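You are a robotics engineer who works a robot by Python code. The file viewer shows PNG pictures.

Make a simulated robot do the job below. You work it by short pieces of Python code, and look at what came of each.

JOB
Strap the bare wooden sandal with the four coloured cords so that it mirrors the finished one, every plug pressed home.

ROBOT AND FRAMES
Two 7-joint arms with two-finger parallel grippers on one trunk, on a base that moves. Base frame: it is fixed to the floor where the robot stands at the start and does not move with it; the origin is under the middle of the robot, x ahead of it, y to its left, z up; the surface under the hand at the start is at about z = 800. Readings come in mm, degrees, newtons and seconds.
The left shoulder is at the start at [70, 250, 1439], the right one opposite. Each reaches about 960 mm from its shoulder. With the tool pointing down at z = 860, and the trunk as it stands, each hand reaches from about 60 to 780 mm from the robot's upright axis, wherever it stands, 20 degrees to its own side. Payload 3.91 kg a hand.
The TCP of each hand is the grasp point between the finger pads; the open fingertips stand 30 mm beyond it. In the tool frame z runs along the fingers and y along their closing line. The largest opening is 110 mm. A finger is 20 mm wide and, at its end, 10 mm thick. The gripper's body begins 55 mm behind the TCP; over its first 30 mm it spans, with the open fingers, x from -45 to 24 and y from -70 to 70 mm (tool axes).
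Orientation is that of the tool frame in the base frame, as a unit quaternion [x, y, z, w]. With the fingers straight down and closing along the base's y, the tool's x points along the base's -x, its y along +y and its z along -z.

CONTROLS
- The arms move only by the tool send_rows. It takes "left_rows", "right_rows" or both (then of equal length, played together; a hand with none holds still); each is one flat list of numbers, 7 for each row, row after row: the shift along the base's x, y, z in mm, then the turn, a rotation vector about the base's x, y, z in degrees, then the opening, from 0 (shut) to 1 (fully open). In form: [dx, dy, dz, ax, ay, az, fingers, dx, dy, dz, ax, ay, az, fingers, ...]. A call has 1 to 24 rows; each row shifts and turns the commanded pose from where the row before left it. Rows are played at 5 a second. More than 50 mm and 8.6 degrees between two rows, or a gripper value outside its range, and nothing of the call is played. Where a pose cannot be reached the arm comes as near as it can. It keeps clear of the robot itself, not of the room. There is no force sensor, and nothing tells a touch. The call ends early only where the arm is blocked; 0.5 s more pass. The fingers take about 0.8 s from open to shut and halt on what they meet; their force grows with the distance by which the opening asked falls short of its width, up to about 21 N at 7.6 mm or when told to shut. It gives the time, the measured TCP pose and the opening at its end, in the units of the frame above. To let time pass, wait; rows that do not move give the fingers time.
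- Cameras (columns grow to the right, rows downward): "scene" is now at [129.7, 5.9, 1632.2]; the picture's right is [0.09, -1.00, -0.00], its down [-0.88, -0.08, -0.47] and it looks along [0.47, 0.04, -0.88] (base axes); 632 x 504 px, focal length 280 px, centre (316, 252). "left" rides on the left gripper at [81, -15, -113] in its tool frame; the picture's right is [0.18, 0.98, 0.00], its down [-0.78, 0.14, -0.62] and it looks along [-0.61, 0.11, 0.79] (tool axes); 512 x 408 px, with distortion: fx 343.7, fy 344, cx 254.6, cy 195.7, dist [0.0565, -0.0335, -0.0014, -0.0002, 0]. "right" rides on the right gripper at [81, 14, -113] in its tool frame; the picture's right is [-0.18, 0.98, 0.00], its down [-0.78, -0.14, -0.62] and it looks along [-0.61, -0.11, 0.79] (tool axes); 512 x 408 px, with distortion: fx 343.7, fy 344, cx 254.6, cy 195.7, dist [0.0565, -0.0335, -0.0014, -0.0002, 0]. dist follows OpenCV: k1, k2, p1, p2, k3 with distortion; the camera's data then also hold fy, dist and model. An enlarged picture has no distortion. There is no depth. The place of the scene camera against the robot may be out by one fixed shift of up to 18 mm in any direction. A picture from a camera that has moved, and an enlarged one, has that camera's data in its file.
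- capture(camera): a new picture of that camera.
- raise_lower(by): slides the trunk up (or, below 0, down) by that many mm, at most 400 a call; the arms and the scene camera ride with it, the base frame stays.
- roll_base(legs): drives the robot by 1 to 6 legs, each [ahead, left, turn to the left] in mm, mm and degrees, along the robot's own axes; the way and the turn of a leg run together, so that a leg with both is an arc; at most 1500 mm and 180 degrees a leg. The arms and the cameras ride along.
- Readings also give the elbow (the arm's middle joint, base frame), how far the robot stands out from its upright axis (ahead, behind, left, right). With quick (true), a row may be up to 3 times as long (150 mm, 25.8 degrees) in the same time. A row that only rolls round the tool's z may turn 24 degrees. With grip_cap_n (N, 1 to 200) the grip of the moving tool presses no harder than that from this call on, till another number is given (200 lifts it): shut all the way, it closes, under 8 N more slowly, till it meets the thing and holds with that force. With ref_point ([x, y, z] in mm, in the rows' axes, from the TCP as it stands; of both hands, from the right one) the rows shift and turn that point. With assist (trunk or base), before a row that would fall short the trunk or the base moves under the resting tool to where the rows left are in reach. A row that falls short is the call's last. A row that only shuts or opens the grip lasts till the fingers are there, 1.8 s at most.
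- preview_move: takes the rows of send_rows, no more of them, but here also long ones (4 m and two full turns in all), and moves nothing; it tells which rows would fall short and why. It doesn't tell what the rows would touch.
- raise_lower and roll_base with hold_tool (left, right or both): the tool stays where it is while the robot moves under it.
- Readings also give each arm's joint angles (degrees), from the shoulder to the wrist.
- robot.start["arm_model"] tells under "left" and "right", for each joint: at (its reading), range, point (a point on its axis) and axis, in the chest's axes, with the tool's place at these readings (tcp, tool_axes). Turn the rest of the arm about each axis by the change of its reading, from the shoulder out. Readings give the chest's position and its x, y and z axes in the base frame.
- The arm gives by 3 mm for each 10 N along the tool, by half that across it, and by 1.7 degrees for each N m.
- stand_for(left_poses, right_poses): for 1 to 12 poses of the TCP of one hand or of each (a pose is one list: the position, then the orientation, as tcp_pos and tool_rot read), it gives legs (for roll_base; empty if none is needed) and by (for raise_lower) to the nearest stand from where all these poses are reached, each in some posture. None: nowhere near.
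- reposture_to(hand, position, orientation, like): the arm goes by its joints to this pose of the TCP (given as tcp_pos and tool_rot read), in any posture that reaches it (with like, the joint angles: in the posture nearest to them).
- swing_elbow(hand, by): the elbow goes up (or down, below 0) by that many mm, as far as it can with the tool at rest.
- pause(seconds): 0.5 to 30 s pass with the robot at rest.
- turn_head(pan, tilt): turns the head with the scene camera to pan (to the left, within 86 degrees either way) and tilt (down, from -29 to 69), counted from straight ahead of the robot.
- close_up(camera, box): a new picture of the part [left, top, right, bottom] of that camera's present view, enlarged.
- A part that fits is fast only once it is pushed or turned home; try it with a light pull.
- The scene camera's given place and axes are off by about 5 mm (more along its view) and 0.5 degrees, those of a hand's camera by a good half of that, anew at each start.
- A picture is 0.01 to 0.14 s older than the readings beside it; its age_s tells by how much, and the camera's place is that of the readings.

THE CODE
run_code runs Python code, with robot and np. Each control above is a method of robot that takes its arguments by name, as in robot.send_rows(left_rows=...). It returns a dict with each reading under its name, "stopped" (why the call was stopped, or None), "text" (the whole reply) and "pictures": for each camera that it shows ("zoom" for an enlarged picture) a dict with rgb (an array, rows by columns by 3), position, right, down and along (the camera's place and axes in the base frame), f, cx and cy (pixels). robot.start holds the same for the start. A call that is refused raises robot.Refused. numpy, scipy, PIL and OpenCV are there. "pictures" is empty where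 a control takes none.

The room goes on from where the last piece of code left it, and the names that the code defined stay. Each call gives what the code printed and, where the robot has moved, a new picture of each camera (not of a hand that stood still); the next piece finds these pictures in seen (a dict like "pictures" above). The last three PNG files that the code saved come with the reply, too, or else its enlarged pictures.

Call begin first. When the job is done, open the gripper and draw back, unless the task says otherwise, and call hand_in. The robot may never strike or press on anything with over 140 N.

Request:
begin()

```text
The code runs in /workdir/runs/start0.
t: 0.0
left_tcp_pos: [527.9, 266.5, 1024.6]
left_tool_rot: [0.0, 1.0, 0.0, -0.001]
left_gripper_width: 110.0
left_joint angles: [15.9, 16.2, -11.7, 103.9, 20.6, -115.3, 16.4]
left_elbow: [193.0, 359.9, 1074.9]
right_tcp_pos: [449.8, -221.1, 1144.0]
right_tool_rot: [0.001, 1.0, 0.0, 0.0]
right_gripper_width: 109.9
right_joint angles: [37.4, 44.0, -45.0, 125.3, -118.6, 111.1, -118.9]
right_elbow: [261.6, -518.3, 1210.6]
trunk travel left (down, up): [-874.0, 66.0]
robot x, y, heading: [-1.1, 2.2, 0.0]
stands out: [580.0, 290.0, 428.0, 602.0]
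chest position: [4.1, 0.4, 1439.1]
chest axes: [[1.0, 0.0, -0.0031], [0.0, 1.0, 0.0003], [0.0031, -0.0003, 1.0]]
head pan, tilt: [5.0, 61.7]
at 0 s; pictures: scene, right, left
```

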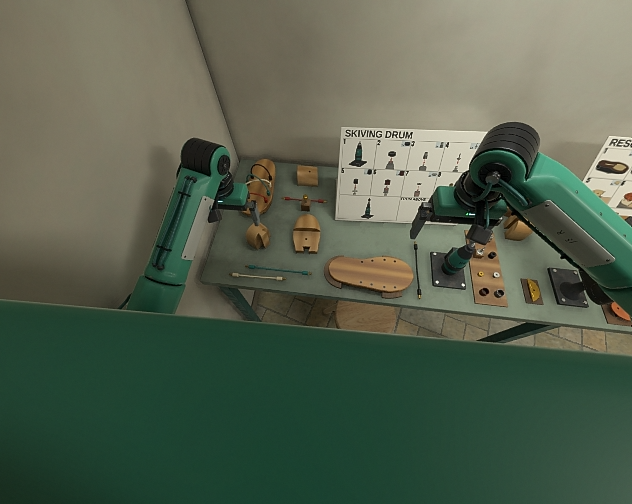

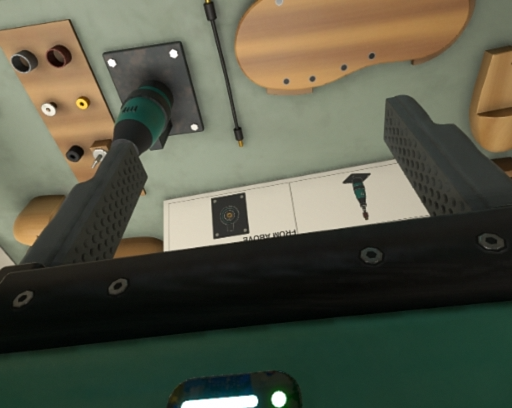

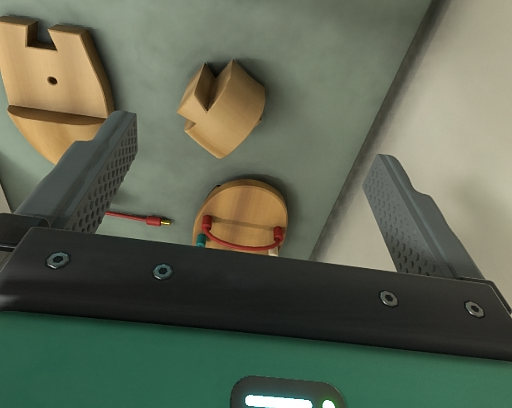

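```python
from PIL import Image
import json
print(robot.start.keys())
print(robot.start['arm_model'])
def save(p,name):
    Image.fromarray(np.asarray(p['rgb']).astype(np.uint8)).save(name)
r=robot.close_up(camera='scene',box=[200,140,360,300]); save(r['pictures']['zoom'],'a.png'); print({k:v for k,v in r['pictures']['zoom'].items() if k!='rgb'}, r['pictures']['zoom']['rgb'].shape)
r=robot.close_up(camera='scene',box=[310,200,460,320]); save(r['pictures']['zoom'],'b.png')
r=robot.close_up(camera='scene',box=[220,145,320,245]); save(r['pictures']['zoom'],'c.png')
```

```text
dict_keys(['stopped', 'text', 't', 'left_tcp_pos', 'left_tool_rot', 'left_gripper_width', 'left_joint angles', 'left_elbow', 'right_tcp_pos', 'right_tool_rot', 'right_gripper_width', 'right_joint angles', 'right_elbow', 'trunk travel left (down, up)', 'robot x, y, heading', 'stands out', 'chest position', 'chest axes', 'head pan, tilt', 'pictures', 'arm_model'])
{'left': {'at': [15.89, 16.21, -11.69, 103.9, 20.6, -115.31, 16.44], 'range': [[-66.0, 170.0], [-23.0, 147.0], [-147.0, 147.0], [2.0, 144.0], [-164.0, 164.0], [-115.0, 115.0], [-172.0, 172.0]], 'point': [[65.6, 174.9, 0.5], [65.6, 250.5, 0.5], [97.4, 283.9, -110.3], [191.0, 358.1, -364.3], [303.1, 332.3, -330.1], [520.7, 268.0, -221.4], [521.0, 268.0, -276.4]], 'axis': [[0.0, -1.0, 0.0003], [0.9609, 0.0001, 0.2767], [-0.2657, -0.2789, 0.9228], [-0.119, -0.9404, -0.3185], [-0.8649, 0.2557, -0.432], [-0.283, -0.9591, -0.0012], [-0.0051, 0.0003, 1.0]], 'slides': [False, False, False, False, False, False, False], 'tcp': [521.7, 268.0, -411.4], 'tool_axes': [[-1.0, 0.0, -0.0051], [0.0, 1.0, -0.0003], [0.0051, -0.0003, -1.0]]}, 'right': {'at': [37.37, 44.02, -45.05, 125.27, -118.59, 111.1, -118.92], 'range': [[-66.0, 170.0], [-23.0, 147.0], [-147.0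, 147.0], [2.0, 144.0], [-164.0, 164.0], [-115.0, 115.0], [-172.0, 172.0]], 'point': [[65.6, -173.9, 0.6], [65.6, -249.5, 0.6], [118.1, -332.9, -67.8], [258.0, -517.4, -226.5], [328.3, -426.1, -192.5], [441.3, -220.6, -101.4], [441.6, -220.6, -156.4]], 'axis': [[0.0, -1.0, 0.0003], [-0.7928, -0.0002, -0.6094], [0.4382, -0.6951, -0.5699], [0.2619, -0.5078, 0.8207], [0.449, 0.8169, 0.3621], [-0.8754, 0.4833, -0.0047], [0.0053, -0.0003, -1.0]], 'slides': [False, False, False, False, False, False, False], 'tcp': [442.3, -220.7, -291.4], 'tool_axes': [[-1.0, -0.0002, -0.0053], [-0.0002, 1.0, -0.0003], [0.0053, -0.0003, -1.0]]}}
{'position': array([ 129.7,    5.9, 1632.2]), 'right': array([ 8.660e-02, -9.962e-01, -6.000e-04]), 'down': array([-0.8789, -0.0761, -0.471 ]), 'along': array([ 0.4691,  0.0413, -0.8822]), 'f': 881.4, 'cx': 429.4, 'cy': 352.8, 'age_s': 0.047} (504, 632, 3)
at 0 s; pictures: a.png, b.png, c.png
```

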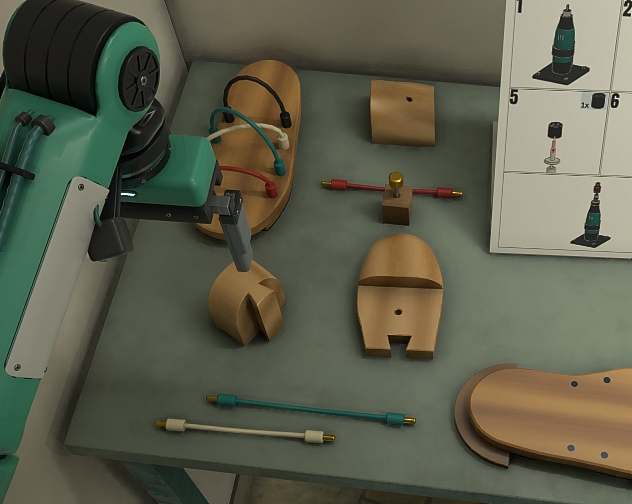

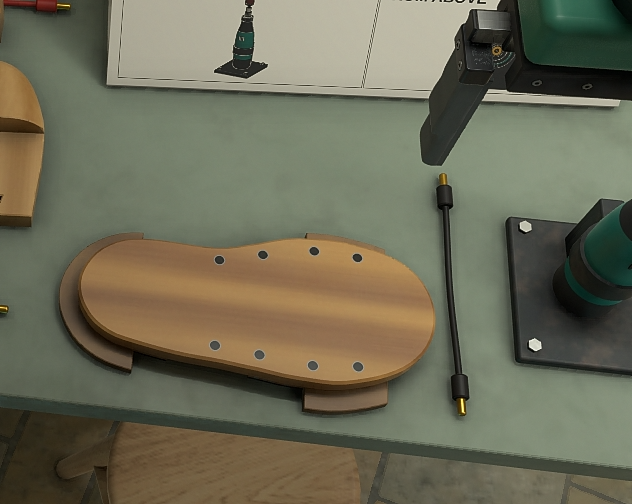

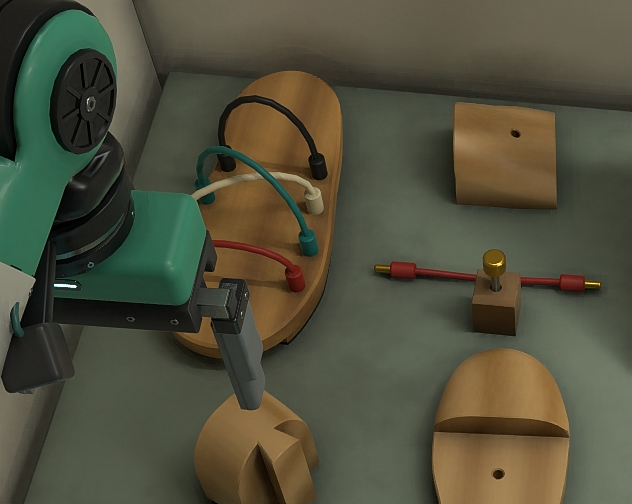

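```python
import cv2
from scipy.spatial.transform import Rotation as Rot
np.set_printoptions(precision=1,suppress=True,linewidth=160)
def ray(p,u,v):
    if 'dist' in p and p.get('dist') is not None:
        K=np.array([[p['f'],0,p['cx']],[0,p.get('fy',p['f']),p['cy']],[0,0,1.]])
        x,y=cv2.undistortPoints(np.array([[[u,v]]],float),K,np.array(p['dist'],float))[0,0]
    else:
        x=(u-p['cx'])/p['f']; y=(v-p['cy'])/p['f']
    d=np.array(p['along'])+x*np.array(p['right'])+y*np.array(p['down'])
    return np.array(p['position'],float),d/np.linalg.norm(d)
def onz(p,u,v,z):
    o,d=ray(p,u,v); return o+d*(z-o[2])/d[2]
def proj(p,P):
    q=np.array(P,float)-np.array(p['position'])
    c=np.array([q@np.array(p['right']),q@np.array(p['down']),q@np.array(p['along'])])
    if 'dist' in p and p.get('dist') is not None:
        K=np.array([[p['f'],0,p['cx']],[0,p.get('fy',p['f']),p['cy']],[0,0,1.]])
        return cv2.projectPoints(c[None],np.zeros(3),np.zeros(3),K,np.array(p['dist'],float))[0][0,0]
    return np.array([p['cx']+p['f']*c[0]/c[2],p['cy']+p['f']*c[1]/c[2]])
def tri(rays):
    A=np.zeros((3,3));b=np.zeros(3)
    for o,d in rays:
        M=np.eye(3)-np.outer(d,d);A+=M;b+=M@o
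    P=np.linalg.solve(A,b)
    return P,[float(np.linalg.norm(np.cross(P-o,d))) for o,d in rays]
S=robot.start['pictures']['scene']
print({k:v for k,v in robot.start['pictures']['left'].items() if k!='rgb'})
for n,(u,v,z) in dict(teal1=(252,267,805),teal2=(310,274,805),cr1=(233,275,805),cr2=(284,279,805),bk1=(415,244,805),bk2=(420,298,805),red1=(283,198,805),red2=(327,202,805),heel=(328,268,830),toe=(413,275,830),finT=(266,157,830),finH=(250,213,830),c1=(201,281,800),c2=(240,160,800),c3=(632,334,800),drum=(448,270,800),poster1=(335,221,800),poster2=(340,127,1000)).items():
    print(n,onz(S,u,v,z))
```

```text
{'position': array([ 447. ,  252.4, 1136.4]), 'right': array([-0.2,  1. , -0. ]), 'down': array([0.8, 0.1, 0.6]), 'along': array([ 0.6,  0.1, -0.8]), 'f': 343.7, 'cx': 254.6, 'cy': 195.7, 'fy': 344.0, 'dist': array([ 0.1, -0. , -0. , -0. ,  0. ]), 'model': 'radial', 'age_s': 0.05}
teal1 [496.4 247.6 805. ]
teal2 [488.   56.9 805. ]
cr1 [463.2 302.9 805. ]
cr2 [463.6 137.8 805. ]
bk1 [ 629.4 -288.3  805. ]
bk2 [ 437.2 -288.4  805. ]
red1 [786.8 187.3 805. ]
red2 [782.3  22.2 805. ]
heel [502.5   0.8 830. ]
toe [ 501.5 -264.4  830. ]
finT [965.1 278.2 830. ]
finH [690.9 287.8 830. ]
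c1 [435.9 401.9 800. ]
c2 [970.4 391.5 800. ]
c3 [ 381.8 -895.7  800. ]
drum [ 543.1 -389.4  800. ]
poster1 [703.5 -12.1 800. ]
poster2 [ 947.6   -3.7 1000. ]
at 0 s; pictures: none, as the robot has not moved
```

```python
r=robot.turn_head(pan=60,tilt=45); print(r['text'])
p1=robot.capture(camera='scene')['pictures']['scene']; save(p1,'a.png')
r=robot.turn_head(pan=-50,tilt=45)
p2=robot.capture(camera='scene')['pictures']['scene']; save(p2,'b.png')
r=robot.turn_head(pan=5,tilt=50)
print(p1['position'],p2['position'])
```

```text
t: 1.6
left_tcp_pos: [528.1, 266.0, 1024.8]
left_tool_rot: [0.0, 1.0, 0.0, -0.001]
left_gripper_width: 110.0
left_joint angles: [16.0, 16.2, -11.7, 103.9, 20.6, -115.4, 16.5]
left_elbow: [193.2, 358.0, 1071.1]
right_tcp_pos: [450.0, -221.1, 1144.3]
right_tool_rot: [0.001, 1.0, 0.0, 0.0]
right_gripper_width: 109.9
right_joint angles: [37.4, 44.0, -45.0, 125.2, -118.5, 111.1, -118.9]
right_elbow: [261.6, -519.0, 1213.8]
trunk travel left (down, up): [-874.0, 66.0]
robot x, y, heading: [-1.1, 2.2, 0.0]
stands out: [581.0, 290.0, 428.0, 602.0]
chest position: [4.2, 0.4, 1439.1]
chest axes: [[1.0, 0.0, -0.0031], [0.0, 1.0, 0.0003], [0.0031, -0.0003, 1.0]]
head pan, tilt: [60.0, 45.1]
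[ 103.4   83.  1657.3] [ 117.2  -74.5 1657.2]
at 6 s; pictures: scene, a.png, b.png
```

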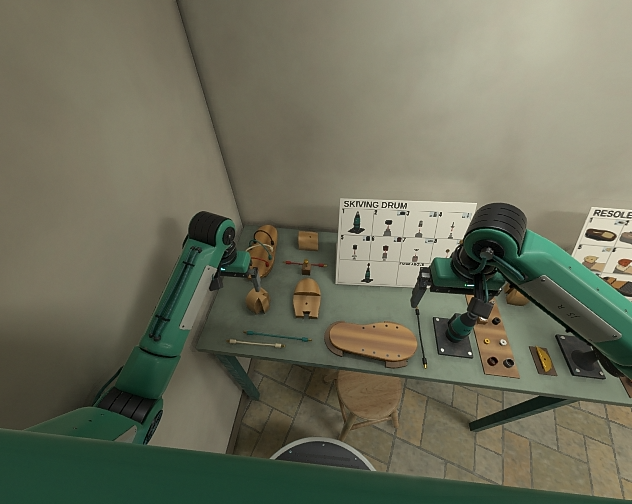

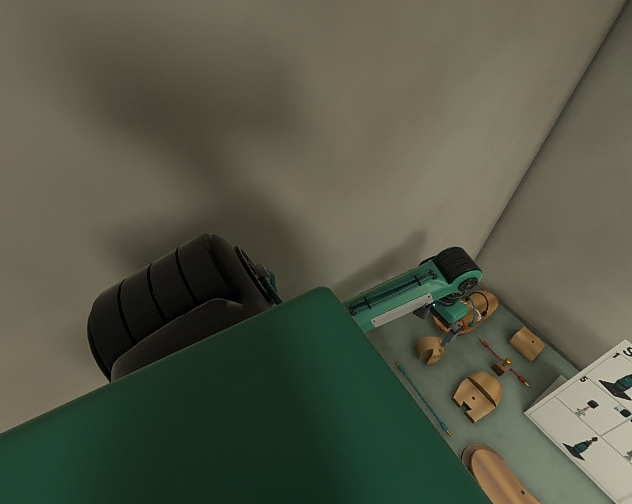

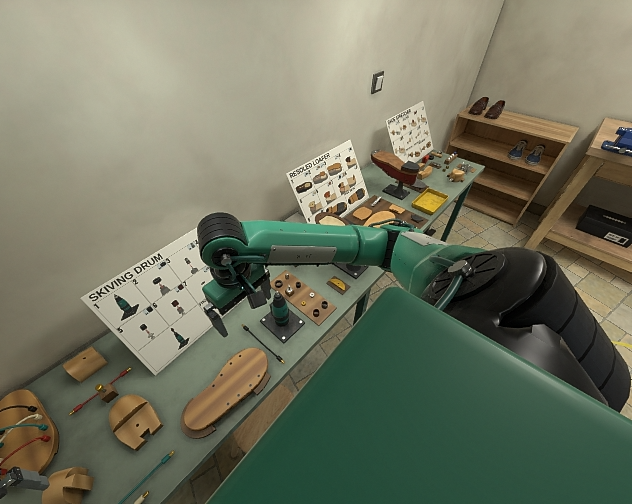

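```python
S2=seen['scene']
for u,v in [(240,400),(228,445),(245,385)]: print('wall foot',onz(S2,u,v,0))
print('base front',onz(S2,322,437,300))
print('stool',onz(S2,368,400,450),onz(S2,368,420,450))
def st():
    return robot.pause(seconds=0.5)
def pose(r,h):
    return np.array(r[h+'_tcp_pos'],float),Rot.from_quat(r[h+'_tool_rot'])
rows=[50,-20,15,0,0,0,1]*3
print(robot.preview_move(left_rows=rows)['text'])
```

```text
wall foot [457.8 442.4   0. ]
wall foot [258.4 448.8   0. ]
wall foot [533.3 434.5  -0. ]
base front [297.6  -2.7 300. ]
stool [ 416.3 -170.   450. ] [ 348.7 -168.   450. ]
every row is in reach
at 6 s; pictures: scene
```

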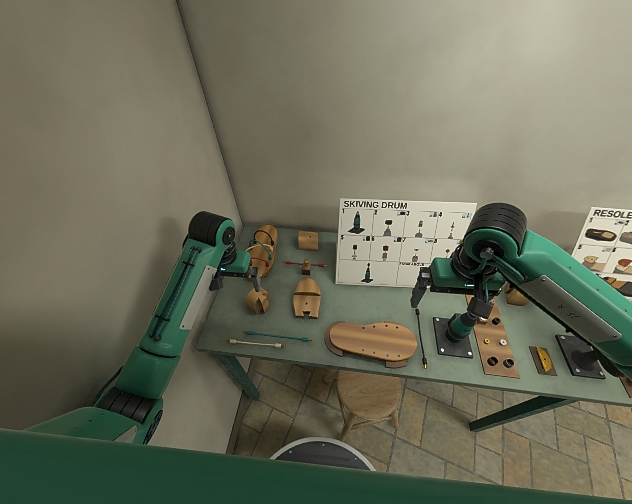

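```python
for u,v in [(343,437),(397,426)]: print('leg',onz(S2,u,v,0))
r=robot.send_rows(left_rows=[30,-15,5,0,0,0,1]*2); print(r['left_elbow'],r['stands out'],r['stopped'])
r=robot.send_rows(left_rows=[40,-5,0,0,0,0,1]*3); print(r['left_elbow'],r['stands out'],r['stopped'],r['left_tcp_pos'])
```

```text
leg [ 340.5 -108.4    0. ]
leg [ 411.3 -379.     0. ]
[250.8, 330.5, 1094.8] [641.0, 290.0, 401.0, 602.0] None
[349.1, 297.9, 1159.4] [757.0, 290.0, 365.0, 603.0] None [709.9, 220.3, 1037.2]
at 8 s; pictures: scene, left
```

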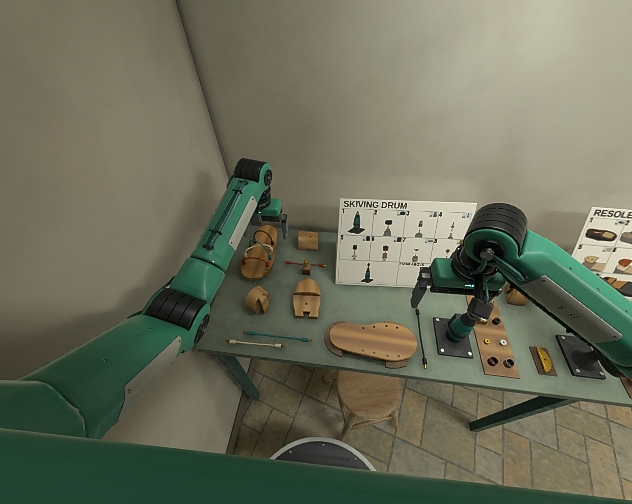

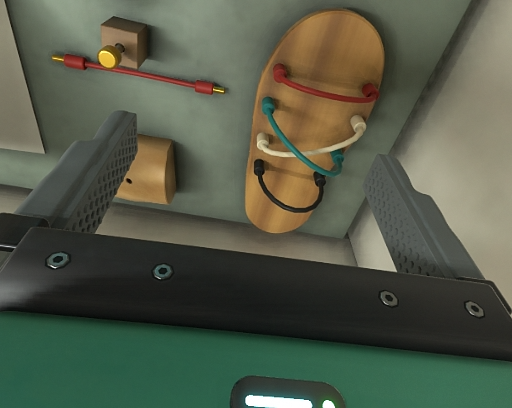

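```python
def zoom(cam,box,name=None,rot=False):
    p=robot.close_up(camera=cam,box=[int(round(b)) for b in box])['pictures']['zoom']
    if name:
        a=np.asarray(p['rgb']).astype(np.uint8)
        Image.fromarray(a[::-1,::-1] if rot else a).save(name)
    return p
F1=zoom('left',[170,0,470,240],'a.png')
F2=zoom('scene',[225,215,305,285],'b.png')
F3=zoom('left',[40,0,240,160],'c.png')
```

```text
at 8 s; pictures: a.png, b.png, c.png
```

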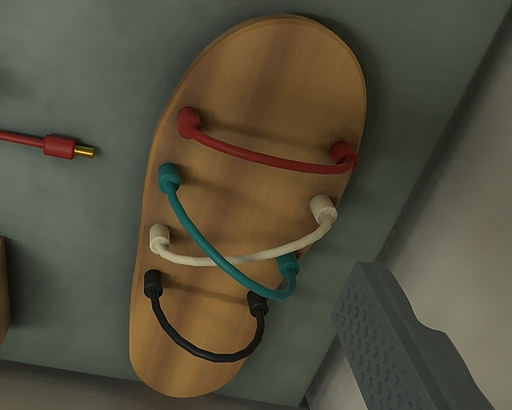

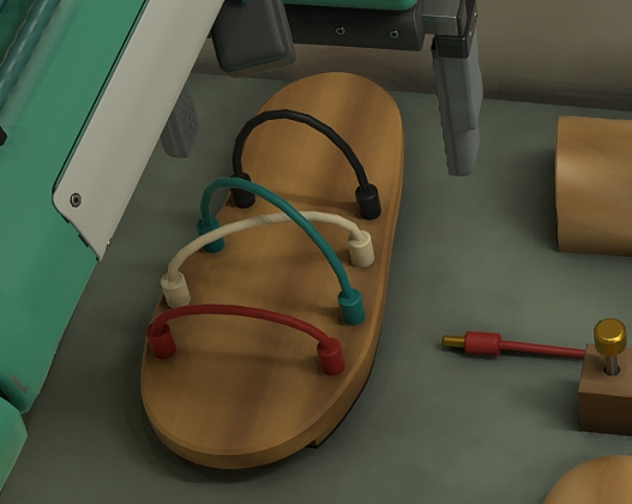

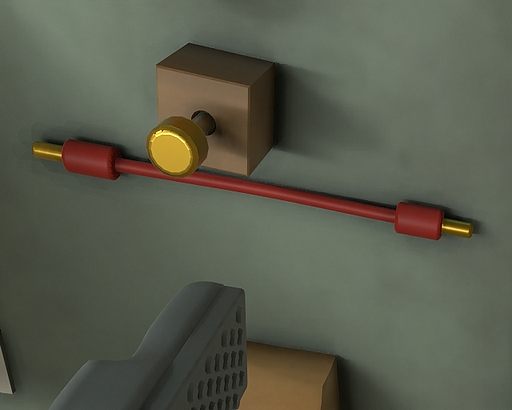

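```python
R0=Rot.from_quat([0,1,0,0])
def Rz(a): return Rot.from_euler('z',a,degrees=True)
def Ry(a): return Rot.from_euler('y',a,degrees=True)
def Rx(a): return Rot.from_euler('x',a,degrees=True)
def ori(pitch=0,yaw=0,roll=0):
    # pitch>0: fingers point forward (camera underneath); yaw about base z
    return Rz(yaw)*Ry(-pitch)*R0*Rz(roll)
last=robot.pause(seconds=0.5)
grip={'left':1.0,'right':1.0}
def upd(r):
    global last
    last=r
    if r['stopped']: print('STOPPED',r['stopped'])
    return r
def cur(h): return pose(last,h)
def mkrows(p0,q0,p1,q1,g,step=40,astep=7.5):
    dp=np.array(p1,float)-p0; rv=(q1*q0.inv()).as_rotvec(degrees=True)
    n=int(max(1,np.ceil(np.linalg.norm(dp)/step),np.ceil(np.linalg.norm(rv)/astep)))
    return [list(dp/n)+list(rv/n)+[g] for i in range(n)]
def send(h,rows,**kw):
    for i in range(0,len(rows),24):
        r=upd(getattr(robot,'send_rows')(**{h+'_rows':[float(x) for row in rows[i:i+24] for x in row]},**kw))
        if r['stopped']: break
    return r
def prev(h,p,q):
    p0,q0=cur(h)
    rows=mkrows(p0,q0,p,q,grip[h],step=60,astep=12)[:24]
    return robot.preview_move(**{h+'_rows':[float(x) for row in rows for x in row]})['text']
def go(h,p=None,q=None,g=None,step=40,astep=7.5,check=True,**kw):
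    p0,q0=cur(h)
    if p is None: p=p0
    if q is None: q=q0
    if check:
        t=prev(h,p,q)
        if 'every row is in reach' not in t:
            raise RuntimeError(t)
    if g is not None: grip[h]=g
    return send(h,mkrows(p0,q0,p,q,grip[h],step,astep),**kw)
def rel(h,dp,rv=(0,0,0),g=None,n=None,**kw):
    if g is not None: grip[h]=g
    dp=np.array(dp,float);rv=np.array(rv,float)
    if n is None: n=int(max(1,np.ceil(np.linalg.norm(dp)/40),np.ceil(np.linalg.norm(rv)/7.5)))
    return send(h,[list(dp/n)+list(rv/n)+[grip[h]]]*n,**kw)
def info(h):
    p,q=cur(h)
    print(h,p,'z',np.round(q.apply([0,0,1]),3).tolist(),'w',last[h+'_gripper_width'],'j',last[h+'_joint angles'],'el',last[h+'_elbow'],'out',last['stands out'],'chest',last['chest position'])
def shot(h,box=None,name=None,rot=False):
    if box is None: r=robot.capture(camera=h); p=r['pictures'][h]
    else: r=robot.close_up(camera=h,box=[int(round(b)) for b in box]); p=r['pictures']['zoom']
    p=dict(p); p['poses']={k:cur(k) for k in('left','right')}; p['cam']=h
    if name: save(p,name)
    return p
go('right',[450,-170,1000],ori(0)); info('right')
go('right',[470,-170,930],ori(-10)); info('right')
print(robot.capture(camera='right').keys())
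A1=shot('right',None,'a.png')
print({k:(np.array(v).tolist() if k not in('poses',) else None) for k,v in A1.items() if k!='rgb'})
```

```text
right [ 447.9 -167.  1000.9] z [0.0, 0.0, -1.0] w 109.9 j [34.6, 39.1, -62.9, 113.7, -132.1, 93.9, -117.4] el [257.8, -490.0, 1179.6] out [757.0, 290.0, 365.0, 570.0] chest [5.6, -0.4, 1439.0]
right [ 472.5 -170.7  929.6] z [-0.179, -0.001, -0.984] w 109.9 j [34.8, 33.8, -63.9, 96.4, -126.3, 91.3, -126.8] el [274.2, -460.5, 1162.0] out [757.0, 290.0, 366.0, 542.0] chest [5.9, -0.3, 1439.5]
dict_keys(['stopped', 'text', 'taken', 'pictures'])
{'position': [412.5, -155.8, 1054.3], 'right': [0.1706, 0.9848, -0.0342], 'down': [0.8746, -0.1353, 0.4656], 'along': [0.4539, -0.1094, -0.8843], 'f': 343.7, 'cx': 254.6, 'cy': 195.7, 'fy': 344.0, 'dist': [0.0565, -0.0335, -0.0014, -0.0002, 0.0], 'model': 'radial', 'age_s': 0.023, 'poses': None, 'cam': 'right'}
at 11 s; pictures: scene, right, a.png
```

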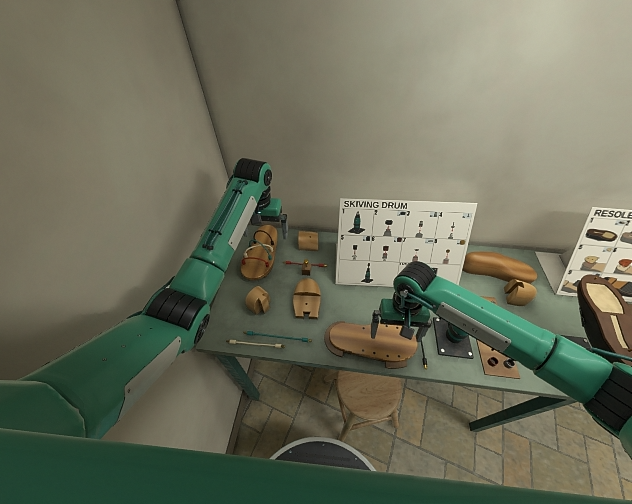

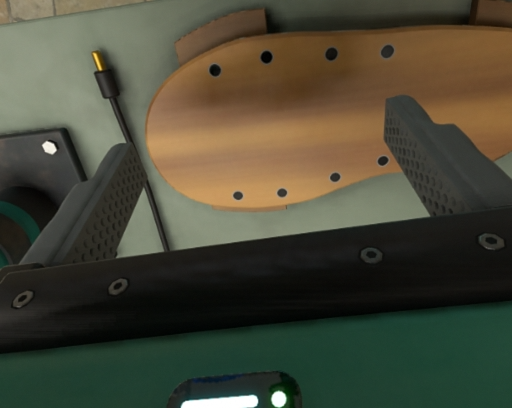

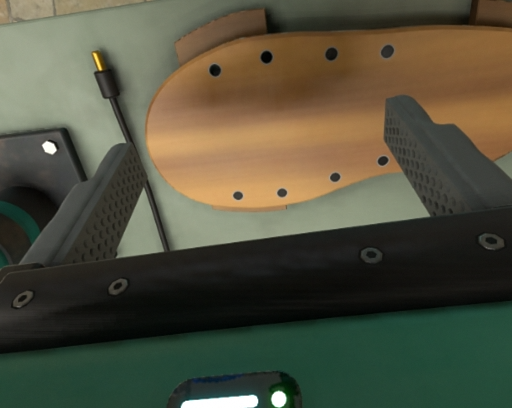

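```python
for i in range(2):
    upd(robot.pause(seconds=0.7)); info('right')
A1=shot('right',[190,30,410,210],'a.png')
A2=shot('right',[195,35,285,107],'b.png')
A3=shot('right',[60,40,150,112],'c.png')
print({k:(np.array(v).tolist() if k not in('poses',) else None) for k,v in A1.items() if k!='rgb'})
```

```text
right [ 473.  -171.2  928.9] z [-0.175, -0.001, -0.985] w 109.9 j [34.8, 33.9, -63.9, 96.5, -126.4, 91.3, -126.7] el [274.2, -460.5, 1162.0] out [756.0, 290.0, 365.0, 542.0] chest [4.8, -1.0, 1439.2]
right [ 473.  -171.3  928.9] z [-0.175, -0.001, -0.985] w 109.9 j [34.8, 33.9, -63.9, 96.5, -126.4, 91.3, -126.7] el [274.2, -460.5, 1162.0] out [756.0, 290.0, 365.0, 542.0] chest [4.9, -1.0, 1439.2]
{'position': [410.9, -155.6, 1054.4], 'right': [0.1702, 0.9849, -0.0318], 'down': [0.8715, -0.1354, 0.4714], 'along': [0.46, -0.108, -0.8813], 'f': 792.5, 'cx': 152.7, 'cy': 376.5, 'age_s': 0.021, 'poses': None, 'cam': 'right'}
at 13 s; pictures: scene, a.png, b.png, c.png
```

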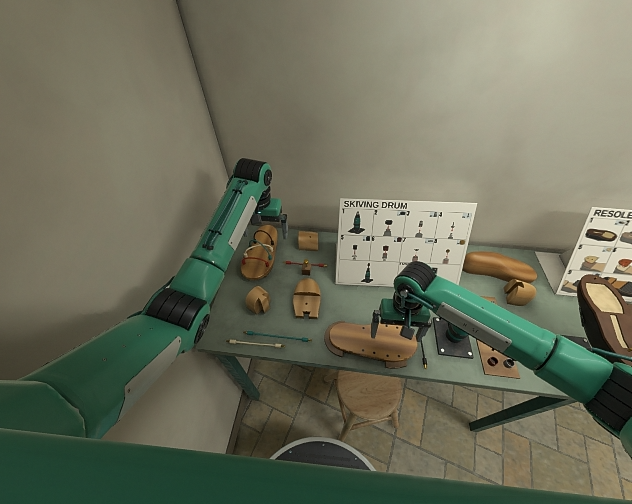

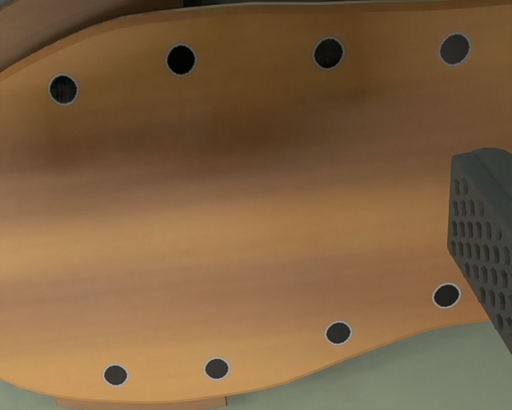

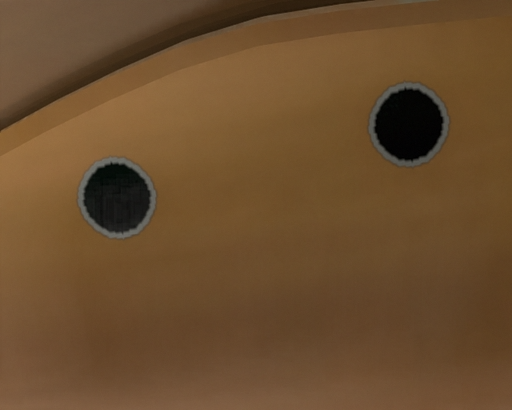

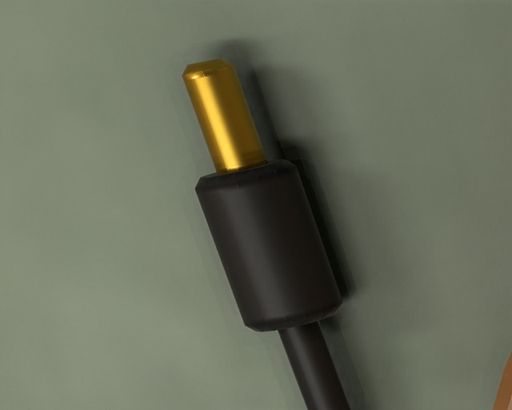

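```python
cmd={}
def sync(h):
    cmd[h]=cur(h)
upd(robot.pause(seconds=0.5)); sync('left'); sync('right')
def send(h,rows,**kw):
    for i in range(0,len(rows),24):
        ch=rows[i:i+24]
        r=upd(robot.send_rows(**{h+'_rows':[float(x) for row in ch for x in row]},**kw))
        if r['stopped']:
            sync(h); break
        p,q=cmd[h]
        for row in ch:
            p=p+np.array(row[:3]); q=Rot.from_rotvec(row[3:6],degrees=True)*q
        cmd[h]=(p,q)
    return r
def prev(h,p,q):
    p0,q0=cmd[h]
    rows=mkrows(p0,q0,p,q,grip[h],step=60,astep=12)[:24]
    return robot.preview_move(**{h+'_rows':[float(x) for row in rows for x in row]})['text']
def go(h,p=None,q=None,g=None,step=40,astep=7.5,check=True,settle=0.6,**kw):
    p0,q0=cmd[h]
    if p is None: p=p0
    if q is None: q=q0
    if check:
        t=prev(h,p,q)
        if 'every row is in reach' not in t:
            raise RuntimeError(t)
    if g is not None: grip[h]=g
    r=send(h,mkrows(p0,q0,p,q,grip[h],step,astep),**kw)
    if r['stopped']: raise RuntimeError(r['text'])
    if settle: r=upd(robot.pause(seconds=settle))
    return r
def err(h):
    p,q=cur(h); pc,qc=cmd[h]
    return np.round(p-pc,1),np.round((q*qc.inv()).as_rotvec(degrees=True),2).tolist()
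def find_hole(p,uv,rad):
    g=cv2.cvtColor(np.asarray(p['rgb']).astype(np.uint8),cv2.COLOR_RGB2HSV)
    rgb=np.asarray(p['rgb']).astype(float)
    m=((rgb[...,0]-rgb[...,2])<0.30*(rgb[...,0]+10)).astype(np.uint8)
    m=cv2.morphologyEx(m,cv2.MORPH_CLOSE,np.ones((3,3)))
    cs,_=cv2.findContours(m,cv2.RETR_LIST,cv2.CHAIN_APPROX_NONE)
    best=None
    for c in cs:
        if len(c)<20: continue
        e=cv2.fitEllipse(c); a=cv2.contourArea(c)
        ea=np.pi*e[1][0]*e[1][1]/4
        if ea<=0 or abs(a/ea-1)>0.08: continue
        if not(0.6*rad<max(e[1])/2<1.5*rad): continue
        d=np.hypot(e[0][0]-uv[0],e[0][1]-uv[1])
        if d<3*rad and (best is None or d<best[0]): best=(d,e)
    return None if best is None else best[1]
H={}
for n,uv in dict(n1=(63,89),n2=(181,59),n3=(328,52),n4=(454,49),f1=(115,375),f2=(216,369),f3=(338,332),f4=(446,295)).items():
    H[n]=onz(A1,*uv,832)
obs={'left':[],'right':[]}
def look_holes(h,names=None,W=130):
    base=shot(h); out={}
    for n in (names or H):
        uv=proj(base,H[n])
        if not(20<uv[0]<492 and 12<uv[1]<260): continue
        l=np.clip(uv[0]-W/2,0,512-W); t=np.clip(uv[1]-W*.4,0,408-W*.8)
        z=shot(h,[l,t,l+W,t+W*.8])
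        dist=np.linalg.norm(H[n]-z['position'])
        e=find_hole(z,proj(z,H[n]),4.3*z['f']/dist)
        if e is None: continue
        zz={k:v for k,v in z.items() if k!='rgb'}
        obs[h].append((n,np.array(e[0]),zz,e[1])); out[n]=np.round(onz(z,*e[0],H[n][2]),1).tolist()
    return out
print(look_holes('right'))
for p,q in [([430,-150,930],ori(0)),([490,-150,940],ori(-20)),([450,-170,920],ori(0,35)),([450,-180,920],ori(-5,70))]:
    go('right',p,q); print(err('right')); print(look_holes('right'))
info('right')
```

```text
{'n1': [437.3, -191.7, 832.0], 'n2': [435.2, -159.6, 832.0], 'n3': [440.1, -121.6, 832.0], 'n4': [444.5, -89.6, 832.0], 'f1': [524.4, -194.5, 832.0], 'f2': [527.0, -162.4, 832.0], 'f3': [520.5, -124.0, 832.0], 'f4': [513.3, -91.7, 832.0]}
(array([-0.8,  0.8,  1.4]), [-0.0, 0.0, -0.34])
{'n1': [436.3, -192.4, 832.0], 'n2': [434.2, -160.4, 832.0], 'n3': [439.0, -122.6, 832.0], 'n4': [443.3, -90.8, 832.0], 'f1': [523.1, -195.2, 832.0], 'f2': [525.6, -163.2, 832.0], 'f3': [519.1, -125.0, 832.0], 'f4': [511.7, -92.8, 832.0]}
(array([-1.4,  3.7, -0. ]), [-0.27, -0.19, -0.19])
{'n1': [438.8, -192.0, 832.0], 'n2': [436.7, -159.8, 832.0], 'n3': [441.5, -121.9, 832.0], 'n4': [445.9, -90.0, 832.0], 'f1': [525.6, -194.6, 832.0], 'f2': [528.3, -162.6, 832.0], 'f3': [521.8, -124.3, 832.0], 'f4': [514.5, -92.0, 832.0]}
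(array([-4.6,  0.5, -0.2]), [0.03, -0.11, -0.2])
{'n1': [437.5, -195.3, 832.0], 'n2': [435.5, -163.2, 832.0], 'n3': [440.4, -125.4, 832.0], 'n4': [444.8, -93.6, 832.0], 'f1': [524.2, -198.0, 832.0], 'f2': [526.9, -166.1, 832.0], 'f3': [520.5, -127.9, 832.0], 'f4': [513.3, -95.6, 832.0]}
(array([-3.1,  0. ,  0.2]), [-0.14, -0.2, -0.03])
{'n1': [437.6, -197.0, 832.0], 'n2': [435.6, -164.7, 832.0], 'n3': [440.4, -126.7, 832.0], 'n4': [444.8, -94.6, 832.0], 'f2': [527.4, -167.6, 832.0], 'f3': [521.0, -129.1, 832.0]}
right [ 446.9 -180.   920.2] z [-0.026, -0.084, -0.996] w 109.9 j [64.4, 37.3, -110.1, 103.8, -121.3, 67.7, -172.0] el [367.0, -479.1, 1292.6] out [757.0, 290.0, 366.0, 558.0] chest [6.6, -0.3, 1438.8]
at 21 s; pictures: scene, right, 088_zoom.png, 089_zoom.png, 090_zoom.png
```

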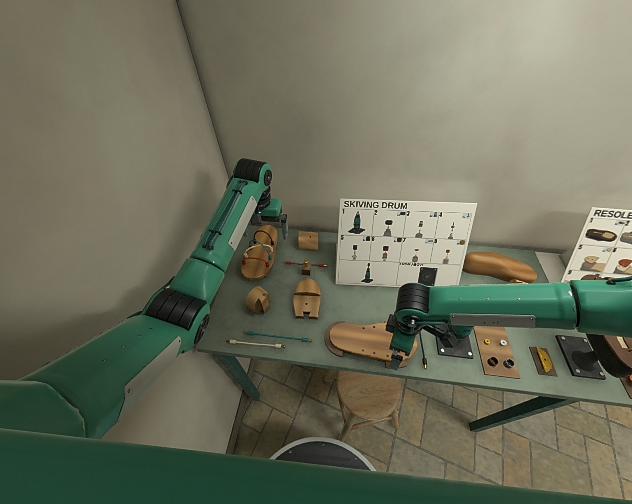

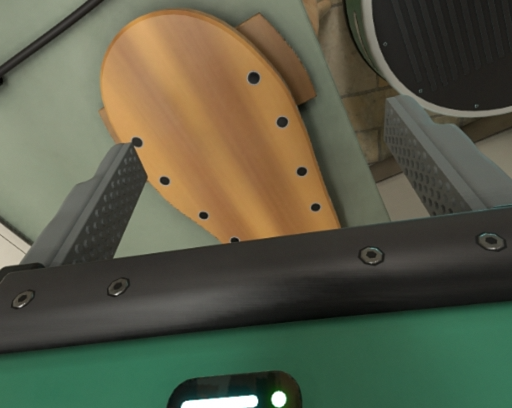

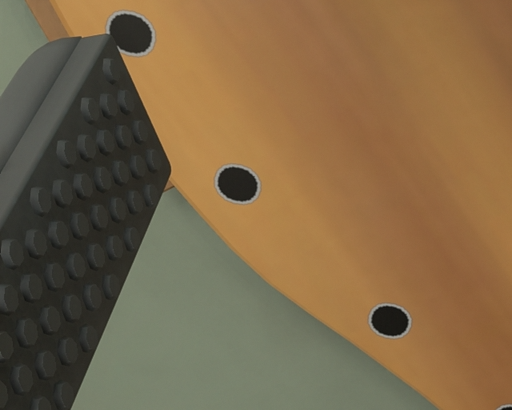

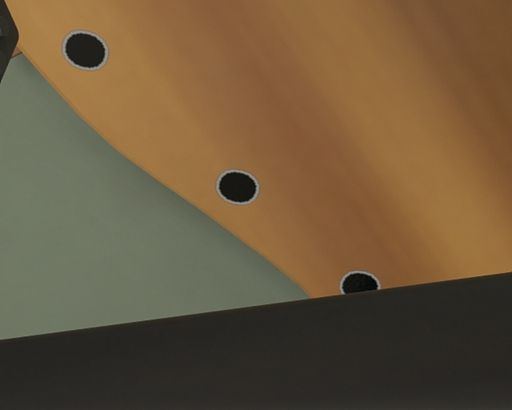

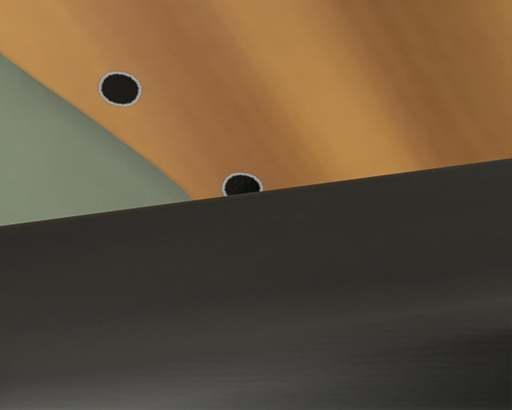

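```python
np.set_printoptions(precision=2,suppress=True,linewidth=160)
seenp=set()
for n,uv,z,ax in obs['right']:
    k=tuple(np.round(z['position'],1))
    if k in seenp: continue
    seenp.add(k)
    p,q=z['poses']['right']
    print(k,q.inv().apply(np.array(z['position'])-p),np.round(q.inv().apply(z['along']),4).tolist(),np.round(q.inv().apply(z['right']),4).tolist())
from scipy.optimize import least_squares
def camR(p): 
    M=np.array([p['right'],p['down'],p['along']],float).T
    return Rot.from_matrix(M)
def corr(p,c):
    q=dict(p); R=camR(p)
    q['position']=np.array(p['position'])+R.apply(c[:3])
    M=(R*Rot.from_rotvec(c[3:],degrees=True)).as_matrix()
    q['right'],q['down'],q['along']=M[:,0],M[:,1],M[:,2]
    return q
names=list(H)
def bundle(hands=('right',)):
    def res(x):
        out=[]
        for j,h in enumerate(hands):
            c=x[17+6*j:23+6*j]
            for n,uv,z,ax in obs[h]:
                i=names.index(n); P=np.array([x[2*i],x[2*i+1],x[16]])
                zz=corr(z,c)
                out+=list((proj(zz,P)-uv)/z['f']*np.linalg.norm(P-zz['position']))
            out+=list(c[:3]/3*1.0)+list(c[3:]/0.3*1.0)
        return np.array(out)
    x0=np.r_[np.array([H[n][:2] for n in names]).ravel(),832,np.zeros(6*len(hands))]
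    s=least_squares(res,x0,loss='soft_l1')
    return s
s=bundle(); print(s.x[:16].reshape(-1,2),s.x[16:],np.sqrt(np.mean(s.fun**2)))
print(s.fun[:-6].reshape(-1,2).T)
print([round(max(ax)/z['f']*np.linalg.norm(H[n]-z['position']),2) for n,uv,z,ax in obs['right']])
```

```text
(np.float64(410.9), np.float64(-155.6), np.float64(1054.4)) [  83.05   16.14 -112.68] [-0.6066, -0.1112, 0.7871] [-0.179, 0.9838, 0.0009]
(np.float64(347.2), np.float64(-134.7), np.float64(1043.0)) [  82.09   14.01 -111.6 ] [-0.6046, -0.1087, 0.7891] [-0.1763, 0.9844, 0.0005]
(np.float64(450.5), np.float64(-131.2), np.float64(1072.6)) [  80.85   14.36 -111.89] [-0.6034, -0.108, 0.79] [-0.1768, 0.9843, -0.0005]
(np.float64(370.9), np.float64(-204.0), np.float64(1032.5)) [  80.65   14.13 -112.86] [-0.6046, -0.1097, 0.7889] [-0.1781, 0.9841, 0.0003]
(np.float64(407.3), np.float64(-240.6), np.float64(1040.3)) [  80.82   15.95 -113.48] [-0.6058, -0.1075, 0.7883] [-0.1774, 0.9841, -0.0022]
[[ 440.89 -193.78]
 [ 438.8  -161.4 ]
 [ 443.63 -123.19]
 [ 448.01  -91.01]
 [ 528.56 -196.46]
 [ 531.05 -164.2 ]
 [ 524.49 -125.58]
 [ 517.25  -93.13]] [827.74  -0.66   1.3    4.01  -0.05   0.03  -0.03] 0.5167613841234808
[[-0.55 -0.59 -0.65 -0.72 -0.46 -0.56 -0.6  -0.77  0.48  0.52  0.55  0.6   0.5   0.49  0.52  0.49 -0.48 -0.32 -0.13  0.01 -0.4  -0.28 -0.13 -0.07  0.73  0.83
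   0.93  1.03  0.68  0.78  0.87  0.82 -0.58 -0.64 -0.69 -0.75 -0.34 -0.38]
 [ 0.51  0.51  0.5   0.51  0.36  0.25  0.27  0.42  0.11  0.14  0.19  0.23  0.13  0.06  0.15  0.32 -0.44 -0.44 -0.41 -0.39  0.13  0.01 -0.02  0.05 -0.69 -0.69
  -0.69 -0.7  -0.44 -0.59 -0.61 -0.61  0.59  0.42  0.21  0.02  0.21  0.05]]
[np.float64(9.32), np.float64(9.37), np.float64(9.87), np.float64(10.79), np.float64(8.32), np.float64(8.35), np.float64(8.77), np.float64(9.5), np.float64(8.95), np.float64(8.7), np.float64(8.91), np.float64(9.49), np.float64(8.29), np.float64(8.21), np.float64(8.43), np.float64(8.9), np.float64(9.36), np.float64(9.24), np.float64(9.34), np.float64(9.77), np.float64(8.42), np.float64(8.36), np.float64(8.52), np.float64(9.08), np.float64(9.23), np.float64(8.7), np.float64(8.84), np.float64(9.13), np.float64(8.68), np.float64(8.3), np.float64(8.22), np.float64(8.4), np.float64(9.0), np.float64(8.48), np.float64(8.38), np.float64(8.41), np.float64(8.81), np.float64(8.43)]
at 21 s; pictures: none, as the robot has not moved
```

```python
for i,n in enumerate(names): H[n]=np.array([s.x[2*i],s.x[2*i+1],s.x[16]])
CC={'right':s.x[17:23].copy(),'left':np.zeros(6)}
go('right',[440,-170,1080],ori(0,0)); info('right')
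go('left',[600,200,1060],ori(0,0)); info('left')
r=upd(robot.roll_base(legs=[[0,-80,0]])); print(r['text'])
upd(robot.pause(seconds=1)); sync('left'); sync('right'); info('left'); info('right')
for i in range(3):
    rel('right',[0,0,0]); upd(robot.pause(seconds=0.6)); print(err('right'))
```

```text
right [ 436.8 -169.9 1079.2] z [0.0, -0.002, -1.0] w 109.9 j [67.3, 45.8, -92.6, 122.3, -113.9, 82.9, -101.6] el [341.5, -524.9, 1324.2] out [756.0, 290.0, 365.0, 594.0] chest [6.2, -0.6, 1438.8]
left [ 596.8  200.6 1059.1] z [-0.002, 0.0, -1.0] w 110.0 j [29.4, 13.5, -21.7, 93.5, 24.1, -115.5, 24.4] el [277.2, 335.2, 1106.1] out [652.0, 290.0, 410.0, 593.0] chest [5.6, 0.0, 1439.9]
t: 26.7
left_tcp_pos: [596.9, 113.0, 1058.8]
left_tool_rot: [0.001, 1.0, 0.001, -0.001]
left_gripper_width: 110.0
left_joint angles: [29.4, 13.4, -21.8, 93.5, 24.1, -115.5, 24.4]
left_elbow: [280.6, 251.5, 1110.1]
right_tcp_pos: [438.7, -257.0, 1079.0]
right_tool_rot: [0.001, 1.0, 0.0, -0.001]
right_gripper_width: 109.9
right_joint angles: [67.3, 45.9, -92.6, 122.2, -113.8, 82.9, -101.7]
right_elbow: [339.7, -607.9, 1327.5]
trunk travel left (down, up): [-875.0, 65.0]
robot x, y, heading: [-3.7, -87.0, -0.1]
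stands out: [652.0, 290.0, 407.0, 597.0]
chest position: [5.1, -88.1, 1438.7]
chest axes: [[1.0, -0.0021, -0.0036], [0.0021, 1.0, 0.0028], [0.0036, -0.0028, 1.0]]
head pan, tilt: [5.1, 50.0]
left [ 595.7  117.9 1058.5] z [-0.002, 0.0, -1.0] w 110.0 j [29.4, 13.5, -21.7, 93.5, 24.2, -115.5, 24.4] el [277.5, 252.2, 1107.0] out [652.0, 290.0, 410.0, 593.0] chest [4.3, -84.4, 1439.1]
right [ 437.3 -251.8 1079.3] z [0.002, -0.004, -1.0] w 109.9 j [67.3, 45.8, -92.6, 122.2, -113.8, 82.9, -101.7] el [339.0, -602.8, 1326.4] out [652.0, 290.0, 410.0, 593.0] chest [4.3, -84.4, 1439.1]
(array([-1.5, -1.9,  0.4]), [0.0, 0.0, 0.0])
(array([-1.5, -1.9,  0.4]), [0.0, 0.0, 0.0])
(array([-1.5, -1.9,  0.4]), [0.0, 0.0, 0.0])
at 31 s; pictures: scene, right, left
```

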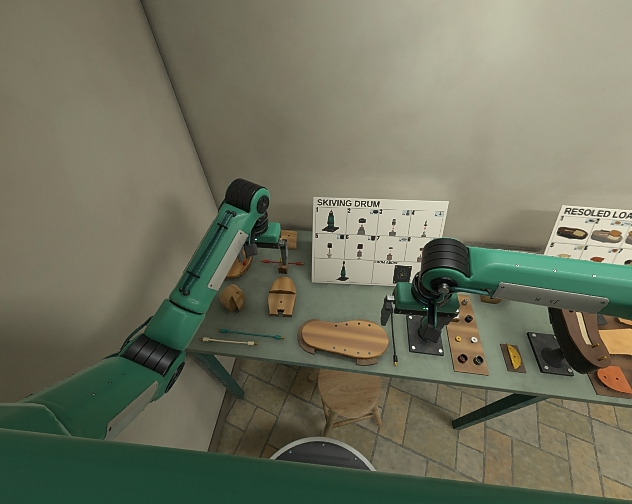

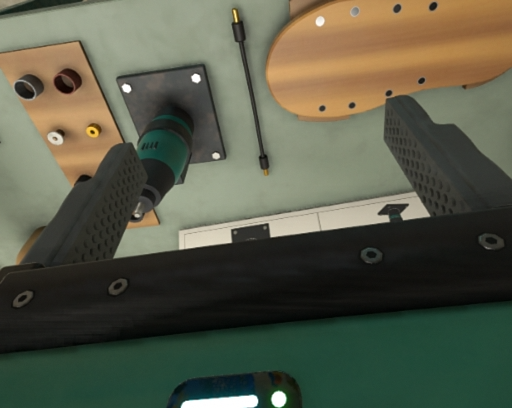

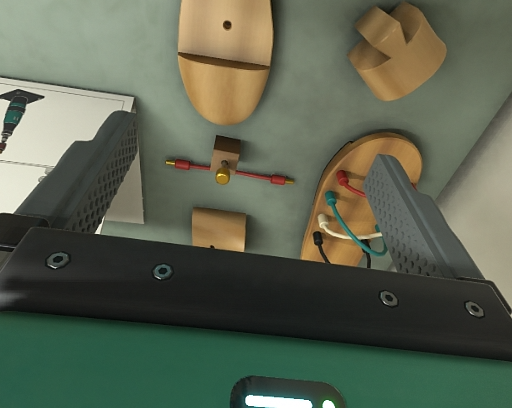

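```python
def prevpath(h,wps):
    p0,q0=cmd[h]; rows=[]
    for p,q in wps:
        p=np.array(p,float)
        rows+=mkrows(p0,q0,p,q,grip[h],step=150,astep=30); p0,q0=p,q
    return len(rows),robot.preview_move(**{h+'_rows':[float(x) for row in rows for x in row]})['text']
print(prevpath('left',[([500,200,1000],ori(0,90)),([463,283,830],ori(30,90)),([480,200,1000],ori(0,90)),([520,50,1000],ori(-60,90)),([525,-140,860],ori(-60,90))]))
print(prevpath('right',[([440,-250,1050],ori(0,-90)),([440,-250,1050],ori(0,-179)),([450,-290,830],ori(-30,0,180)),([440,-250,1000],ori(0,0,180)),([400,-200,1000],ori(60,0,180)),([420,-150,860],ori(60,0,180))]))
print(prevpath('right',[([440,-250,1050],ori(0,-90)),([440,-250,1050],ori(0,-179)),([400,-200,1000],ori(60,30,180)),([420,-150,860],ori(60,30,180))]))
```

```text
(12, 'every row is in reach')
(13, 'right hand would fall short: row 12, 13 (row 12: joint 3, 5 at its end (1 is at the shoulder); short by 24.0 mm and 23.0 degrees; another posture of the arm reaches the last pose; with assist the robot looks for a place from which the rows are in reach)')
(10, 'right hand would fall short: row 8, 9, 10 (row 8: joint 5 at its end (1 is at the shoulder); short by 12.0 mm and 9.0 degrees; another posture of the arm reaches the last pose; with assist the robot looks for a place from which the rows are in reach)')
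at 31 s; pictures: scene
```

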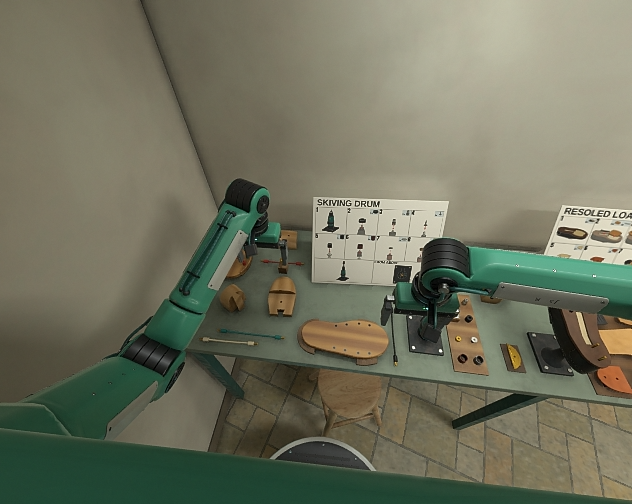

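```python
AM=robot.start['arm_model']
def fk(h,j,chest=None):
    m=AM[h]; R=Rot.identity(); t=np.zeros(3); pts=[]
    for i in range(7):
        a=np.array(m['axis'][i]); a=a/np.linalg.norm(a); p=np.array(m['point'][i])
        pts.append(R.apply(p)+t)
        Ri=Rot.from_rotvec(a*np.radians(j[i]-m['at'][i])); ti=p-Ri.apply(p)
        t=R.apply(ti)+t; R=R*Ri
    P=R.apply(m['tcp'])+t; Q=R*Rot.from_matrix(np.array(m['tool_axes']).T)
    C=Rot.from_matrix(np.array(last['chest axes']).T); c=np.array(chest if chest is not None else last['chest position'])
    return C.apply(P)+c,C*Q,C.apply(np.array(pts))+c
for h in('left','right'):
    P,Q,pts=fk(h,last[h+'_joint angles']); print(P,cur(h)[0],(Q*cur(h)[1].inv()).magnitude()*57.3)
def ik(h,p,q,j0,w=0.02,chest=None):
    rg=np.array(AM[h]['range']); j0=np.clip(np.array(j0,float),rg[:,0]+1,rg[:,1]-1)
    def res(j):
        P,Q,_=fk(h,j,chest)
        return np.r_[P-p,(Q*q.inv()).as_rotvec(degrees=True)*3,w*(j-j0)]
    s=least_squares(res,j0,bounds=(rg[:,0],rg[:,1]))
    return s.x,np.linalg.norm(s.fun[:6]),fk(h,s.x,chest)[2][3]
for p,q in [([420,-150,860],ori(60,0,180)),([420,-150,860],ori(60,30,180)),([440,-250,1050],ori(0,0,180)),([450,-290,830],ori(-30,0,180)),([400,-200,1000],ori(60,20,180))]:
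    for j0 in ([20,30,-20,100,30,-60,-130],[20,30,-20,100,-30,-60,130],[20,30,-20,100,-100,60,60],[20,30,-20,100,100,60,-60]):
        j,e,el=ik('right',np.array(p,float),q,j0); print(p,np.round(j),round(e,1),np.round(el))
    print()
```

```text
[ 592.66  117.47 1061.21] [ 595.7  117.8 1058.6] 0.18196826314456804
[ 431.64 -253.98 1079.66] [ 435.8 -253.7 1079.7] 0.1148600101740156
[420, -150, 860] [ -4.  18. -56.  95. -55. -55. -96.] 0.0 [  55. -445. 1055.]
[420, -150, 860] [-28. -23.  -4.  95. -15.  -9. 172.] 7.8 [ -83. -177. 1104.]
[420, -150, 860] [ -28.  -23.   -2.   94. -164.    5.  -39.] 15.2 [ -84. -177. 1105.]
[420, -150, 860] [-28. -23.  -5.  95. 140.   9.  17.] 0.0 [ -83. -176. 1104.]

[420, -150, 860] [ -13.   18.  -36.   98.  -16.  -18. -155.] 0.0 [  -5. -447. 1062.]
[420, -150, 860] [-19.   9. -24.  98.  12. -17. 166.] 0.0 [ -43. -387. 1059.]
[420, -150, 860] [ -20.    7.  -23.   98. -164.   18.  -19.] 0.0 [ -47. -378. 1059.]
[420, -150, 860] [-13.  18. -36.  98. 164.  18.  25.] 0.0 [  -5. -447. 1062.]

[440, -250, 1050] [  23.   30.  -41.  118.   40. -112. -127.] 0.0 [ 218. -521. 1118.]
[440, -250, 1050] [   2.  -23.    1.  120.  -27. -115.  167.] 12.4 [ 102. -178. 1072.]
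[440, -250, 1050] [  31.   37.  -53.  118. -132.  104.   61.] 0.0 [ 252. -560. 1163.]
[440, -250, 1050] [  2. -23.   1. 120. 153. 115. -13.] 12.5 [ 102. -178. 1072.]

[450, -290, 830] [  22.   19.  -40.   70.   43. -104. -151.] 0.0 [ 226. -453. 1090.]
[450, -290, 830] [  14.  -13.   13.   70.  -20. -112.  172.] 0.0 [ 184. -248. 1065.]
[450, -290, 830] [  30.   25.  -58.   70. -122.   96.   36.] 0.0 [ 262. -491. 1125.]
[450, -290, 830] [ 18. -23.  30.  70. 141. 106. -19.] 0.0 [ 202. -187. 1091.]

[400, -200, 1000] [ -17.   28.  -36.  125.  -22.  -41. -141.] 0.0 [ -22. -513. 1093.]
[400, -200, 1000] [-30.   3. -15. 125.   3. -35. 170.] 0.0 [-113. -351. 1083.]
[400, -200, 1000] [ -32.  -10.   -8.  125. -164.   38.  -33.] 0.1 [-125. -264. 1096.]
[400, -200, 1000] [-22.  21. -29. 125. 164.  38.  26.] 0.0 [ -58. -469. 1085.]
at 31 s; pictures: none, as the robot has not moved
```

```python
go('right',[440,-250,1140],ori(0,0))
p=np.array([480,-250,1130.]); q=ori(45,0,180)
j,e,el=ik('right',p,q,[10,35,-45,110,-20,-60,-120]); print(j,e,el)
r=upd(robot.reposture_to(hand='right',position=list(p),orientation=list(q.as_quat()),like=[float(x) for x in j])); upd(robot.pause(seconds=1)); cmd['right']=(p,q); info('right'); print(err('right'))
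go('left',[520,150,1020],ori(0,45)); info('left')
go('left',[520,130,1000],ori(-10,90)); info('left')
```

```text
[  15.54   33.26  -42.89  134.2     0.87  -90.86 -127.84] 0.008405875718378796 [ 174.69 -542.38 1113.83]
right [ 480.6 -250.9 1131.2] z [0.704, 0.003, -0.71] w 109.9 j [20.9, 37.8, -49.4, 134.8, 3.2, -91.0, -121.1] el [196.4, -567.0, 1139.7] out [652.0, 290.0, 409.0, 567.0] chest [4.1, -83.1, 1438.5]
(array([ 0.6, -0.9,  1.2]), [0.06, 0.23, 0.15])
left [ 521.5  149.3 1022.4] z [-0.004, 0.0, -1.0] w 110.0 j [15.9, 14.4, -15.3, 104.6, 19.8, -115.4, 64.9] el [194.0, 259.3, 1072.0] out [579.0, 290.0, 415.0, 567.0] chest [4.2, -83.8, 1439.6]
left [520.  127.2 999.8] z [-0.0, -0.175, -0.985] w 110.0 j [12.0, 1.8, -2.3, 102.7, 13.5, -113.6, 97.3] el [172.3, 179.6, 1054.7] out [590.0, 290.0, 314.0, 568.0] chest [4.7, -83.5, 1439.6]
at 44 s; pictures: scene, right, left
```

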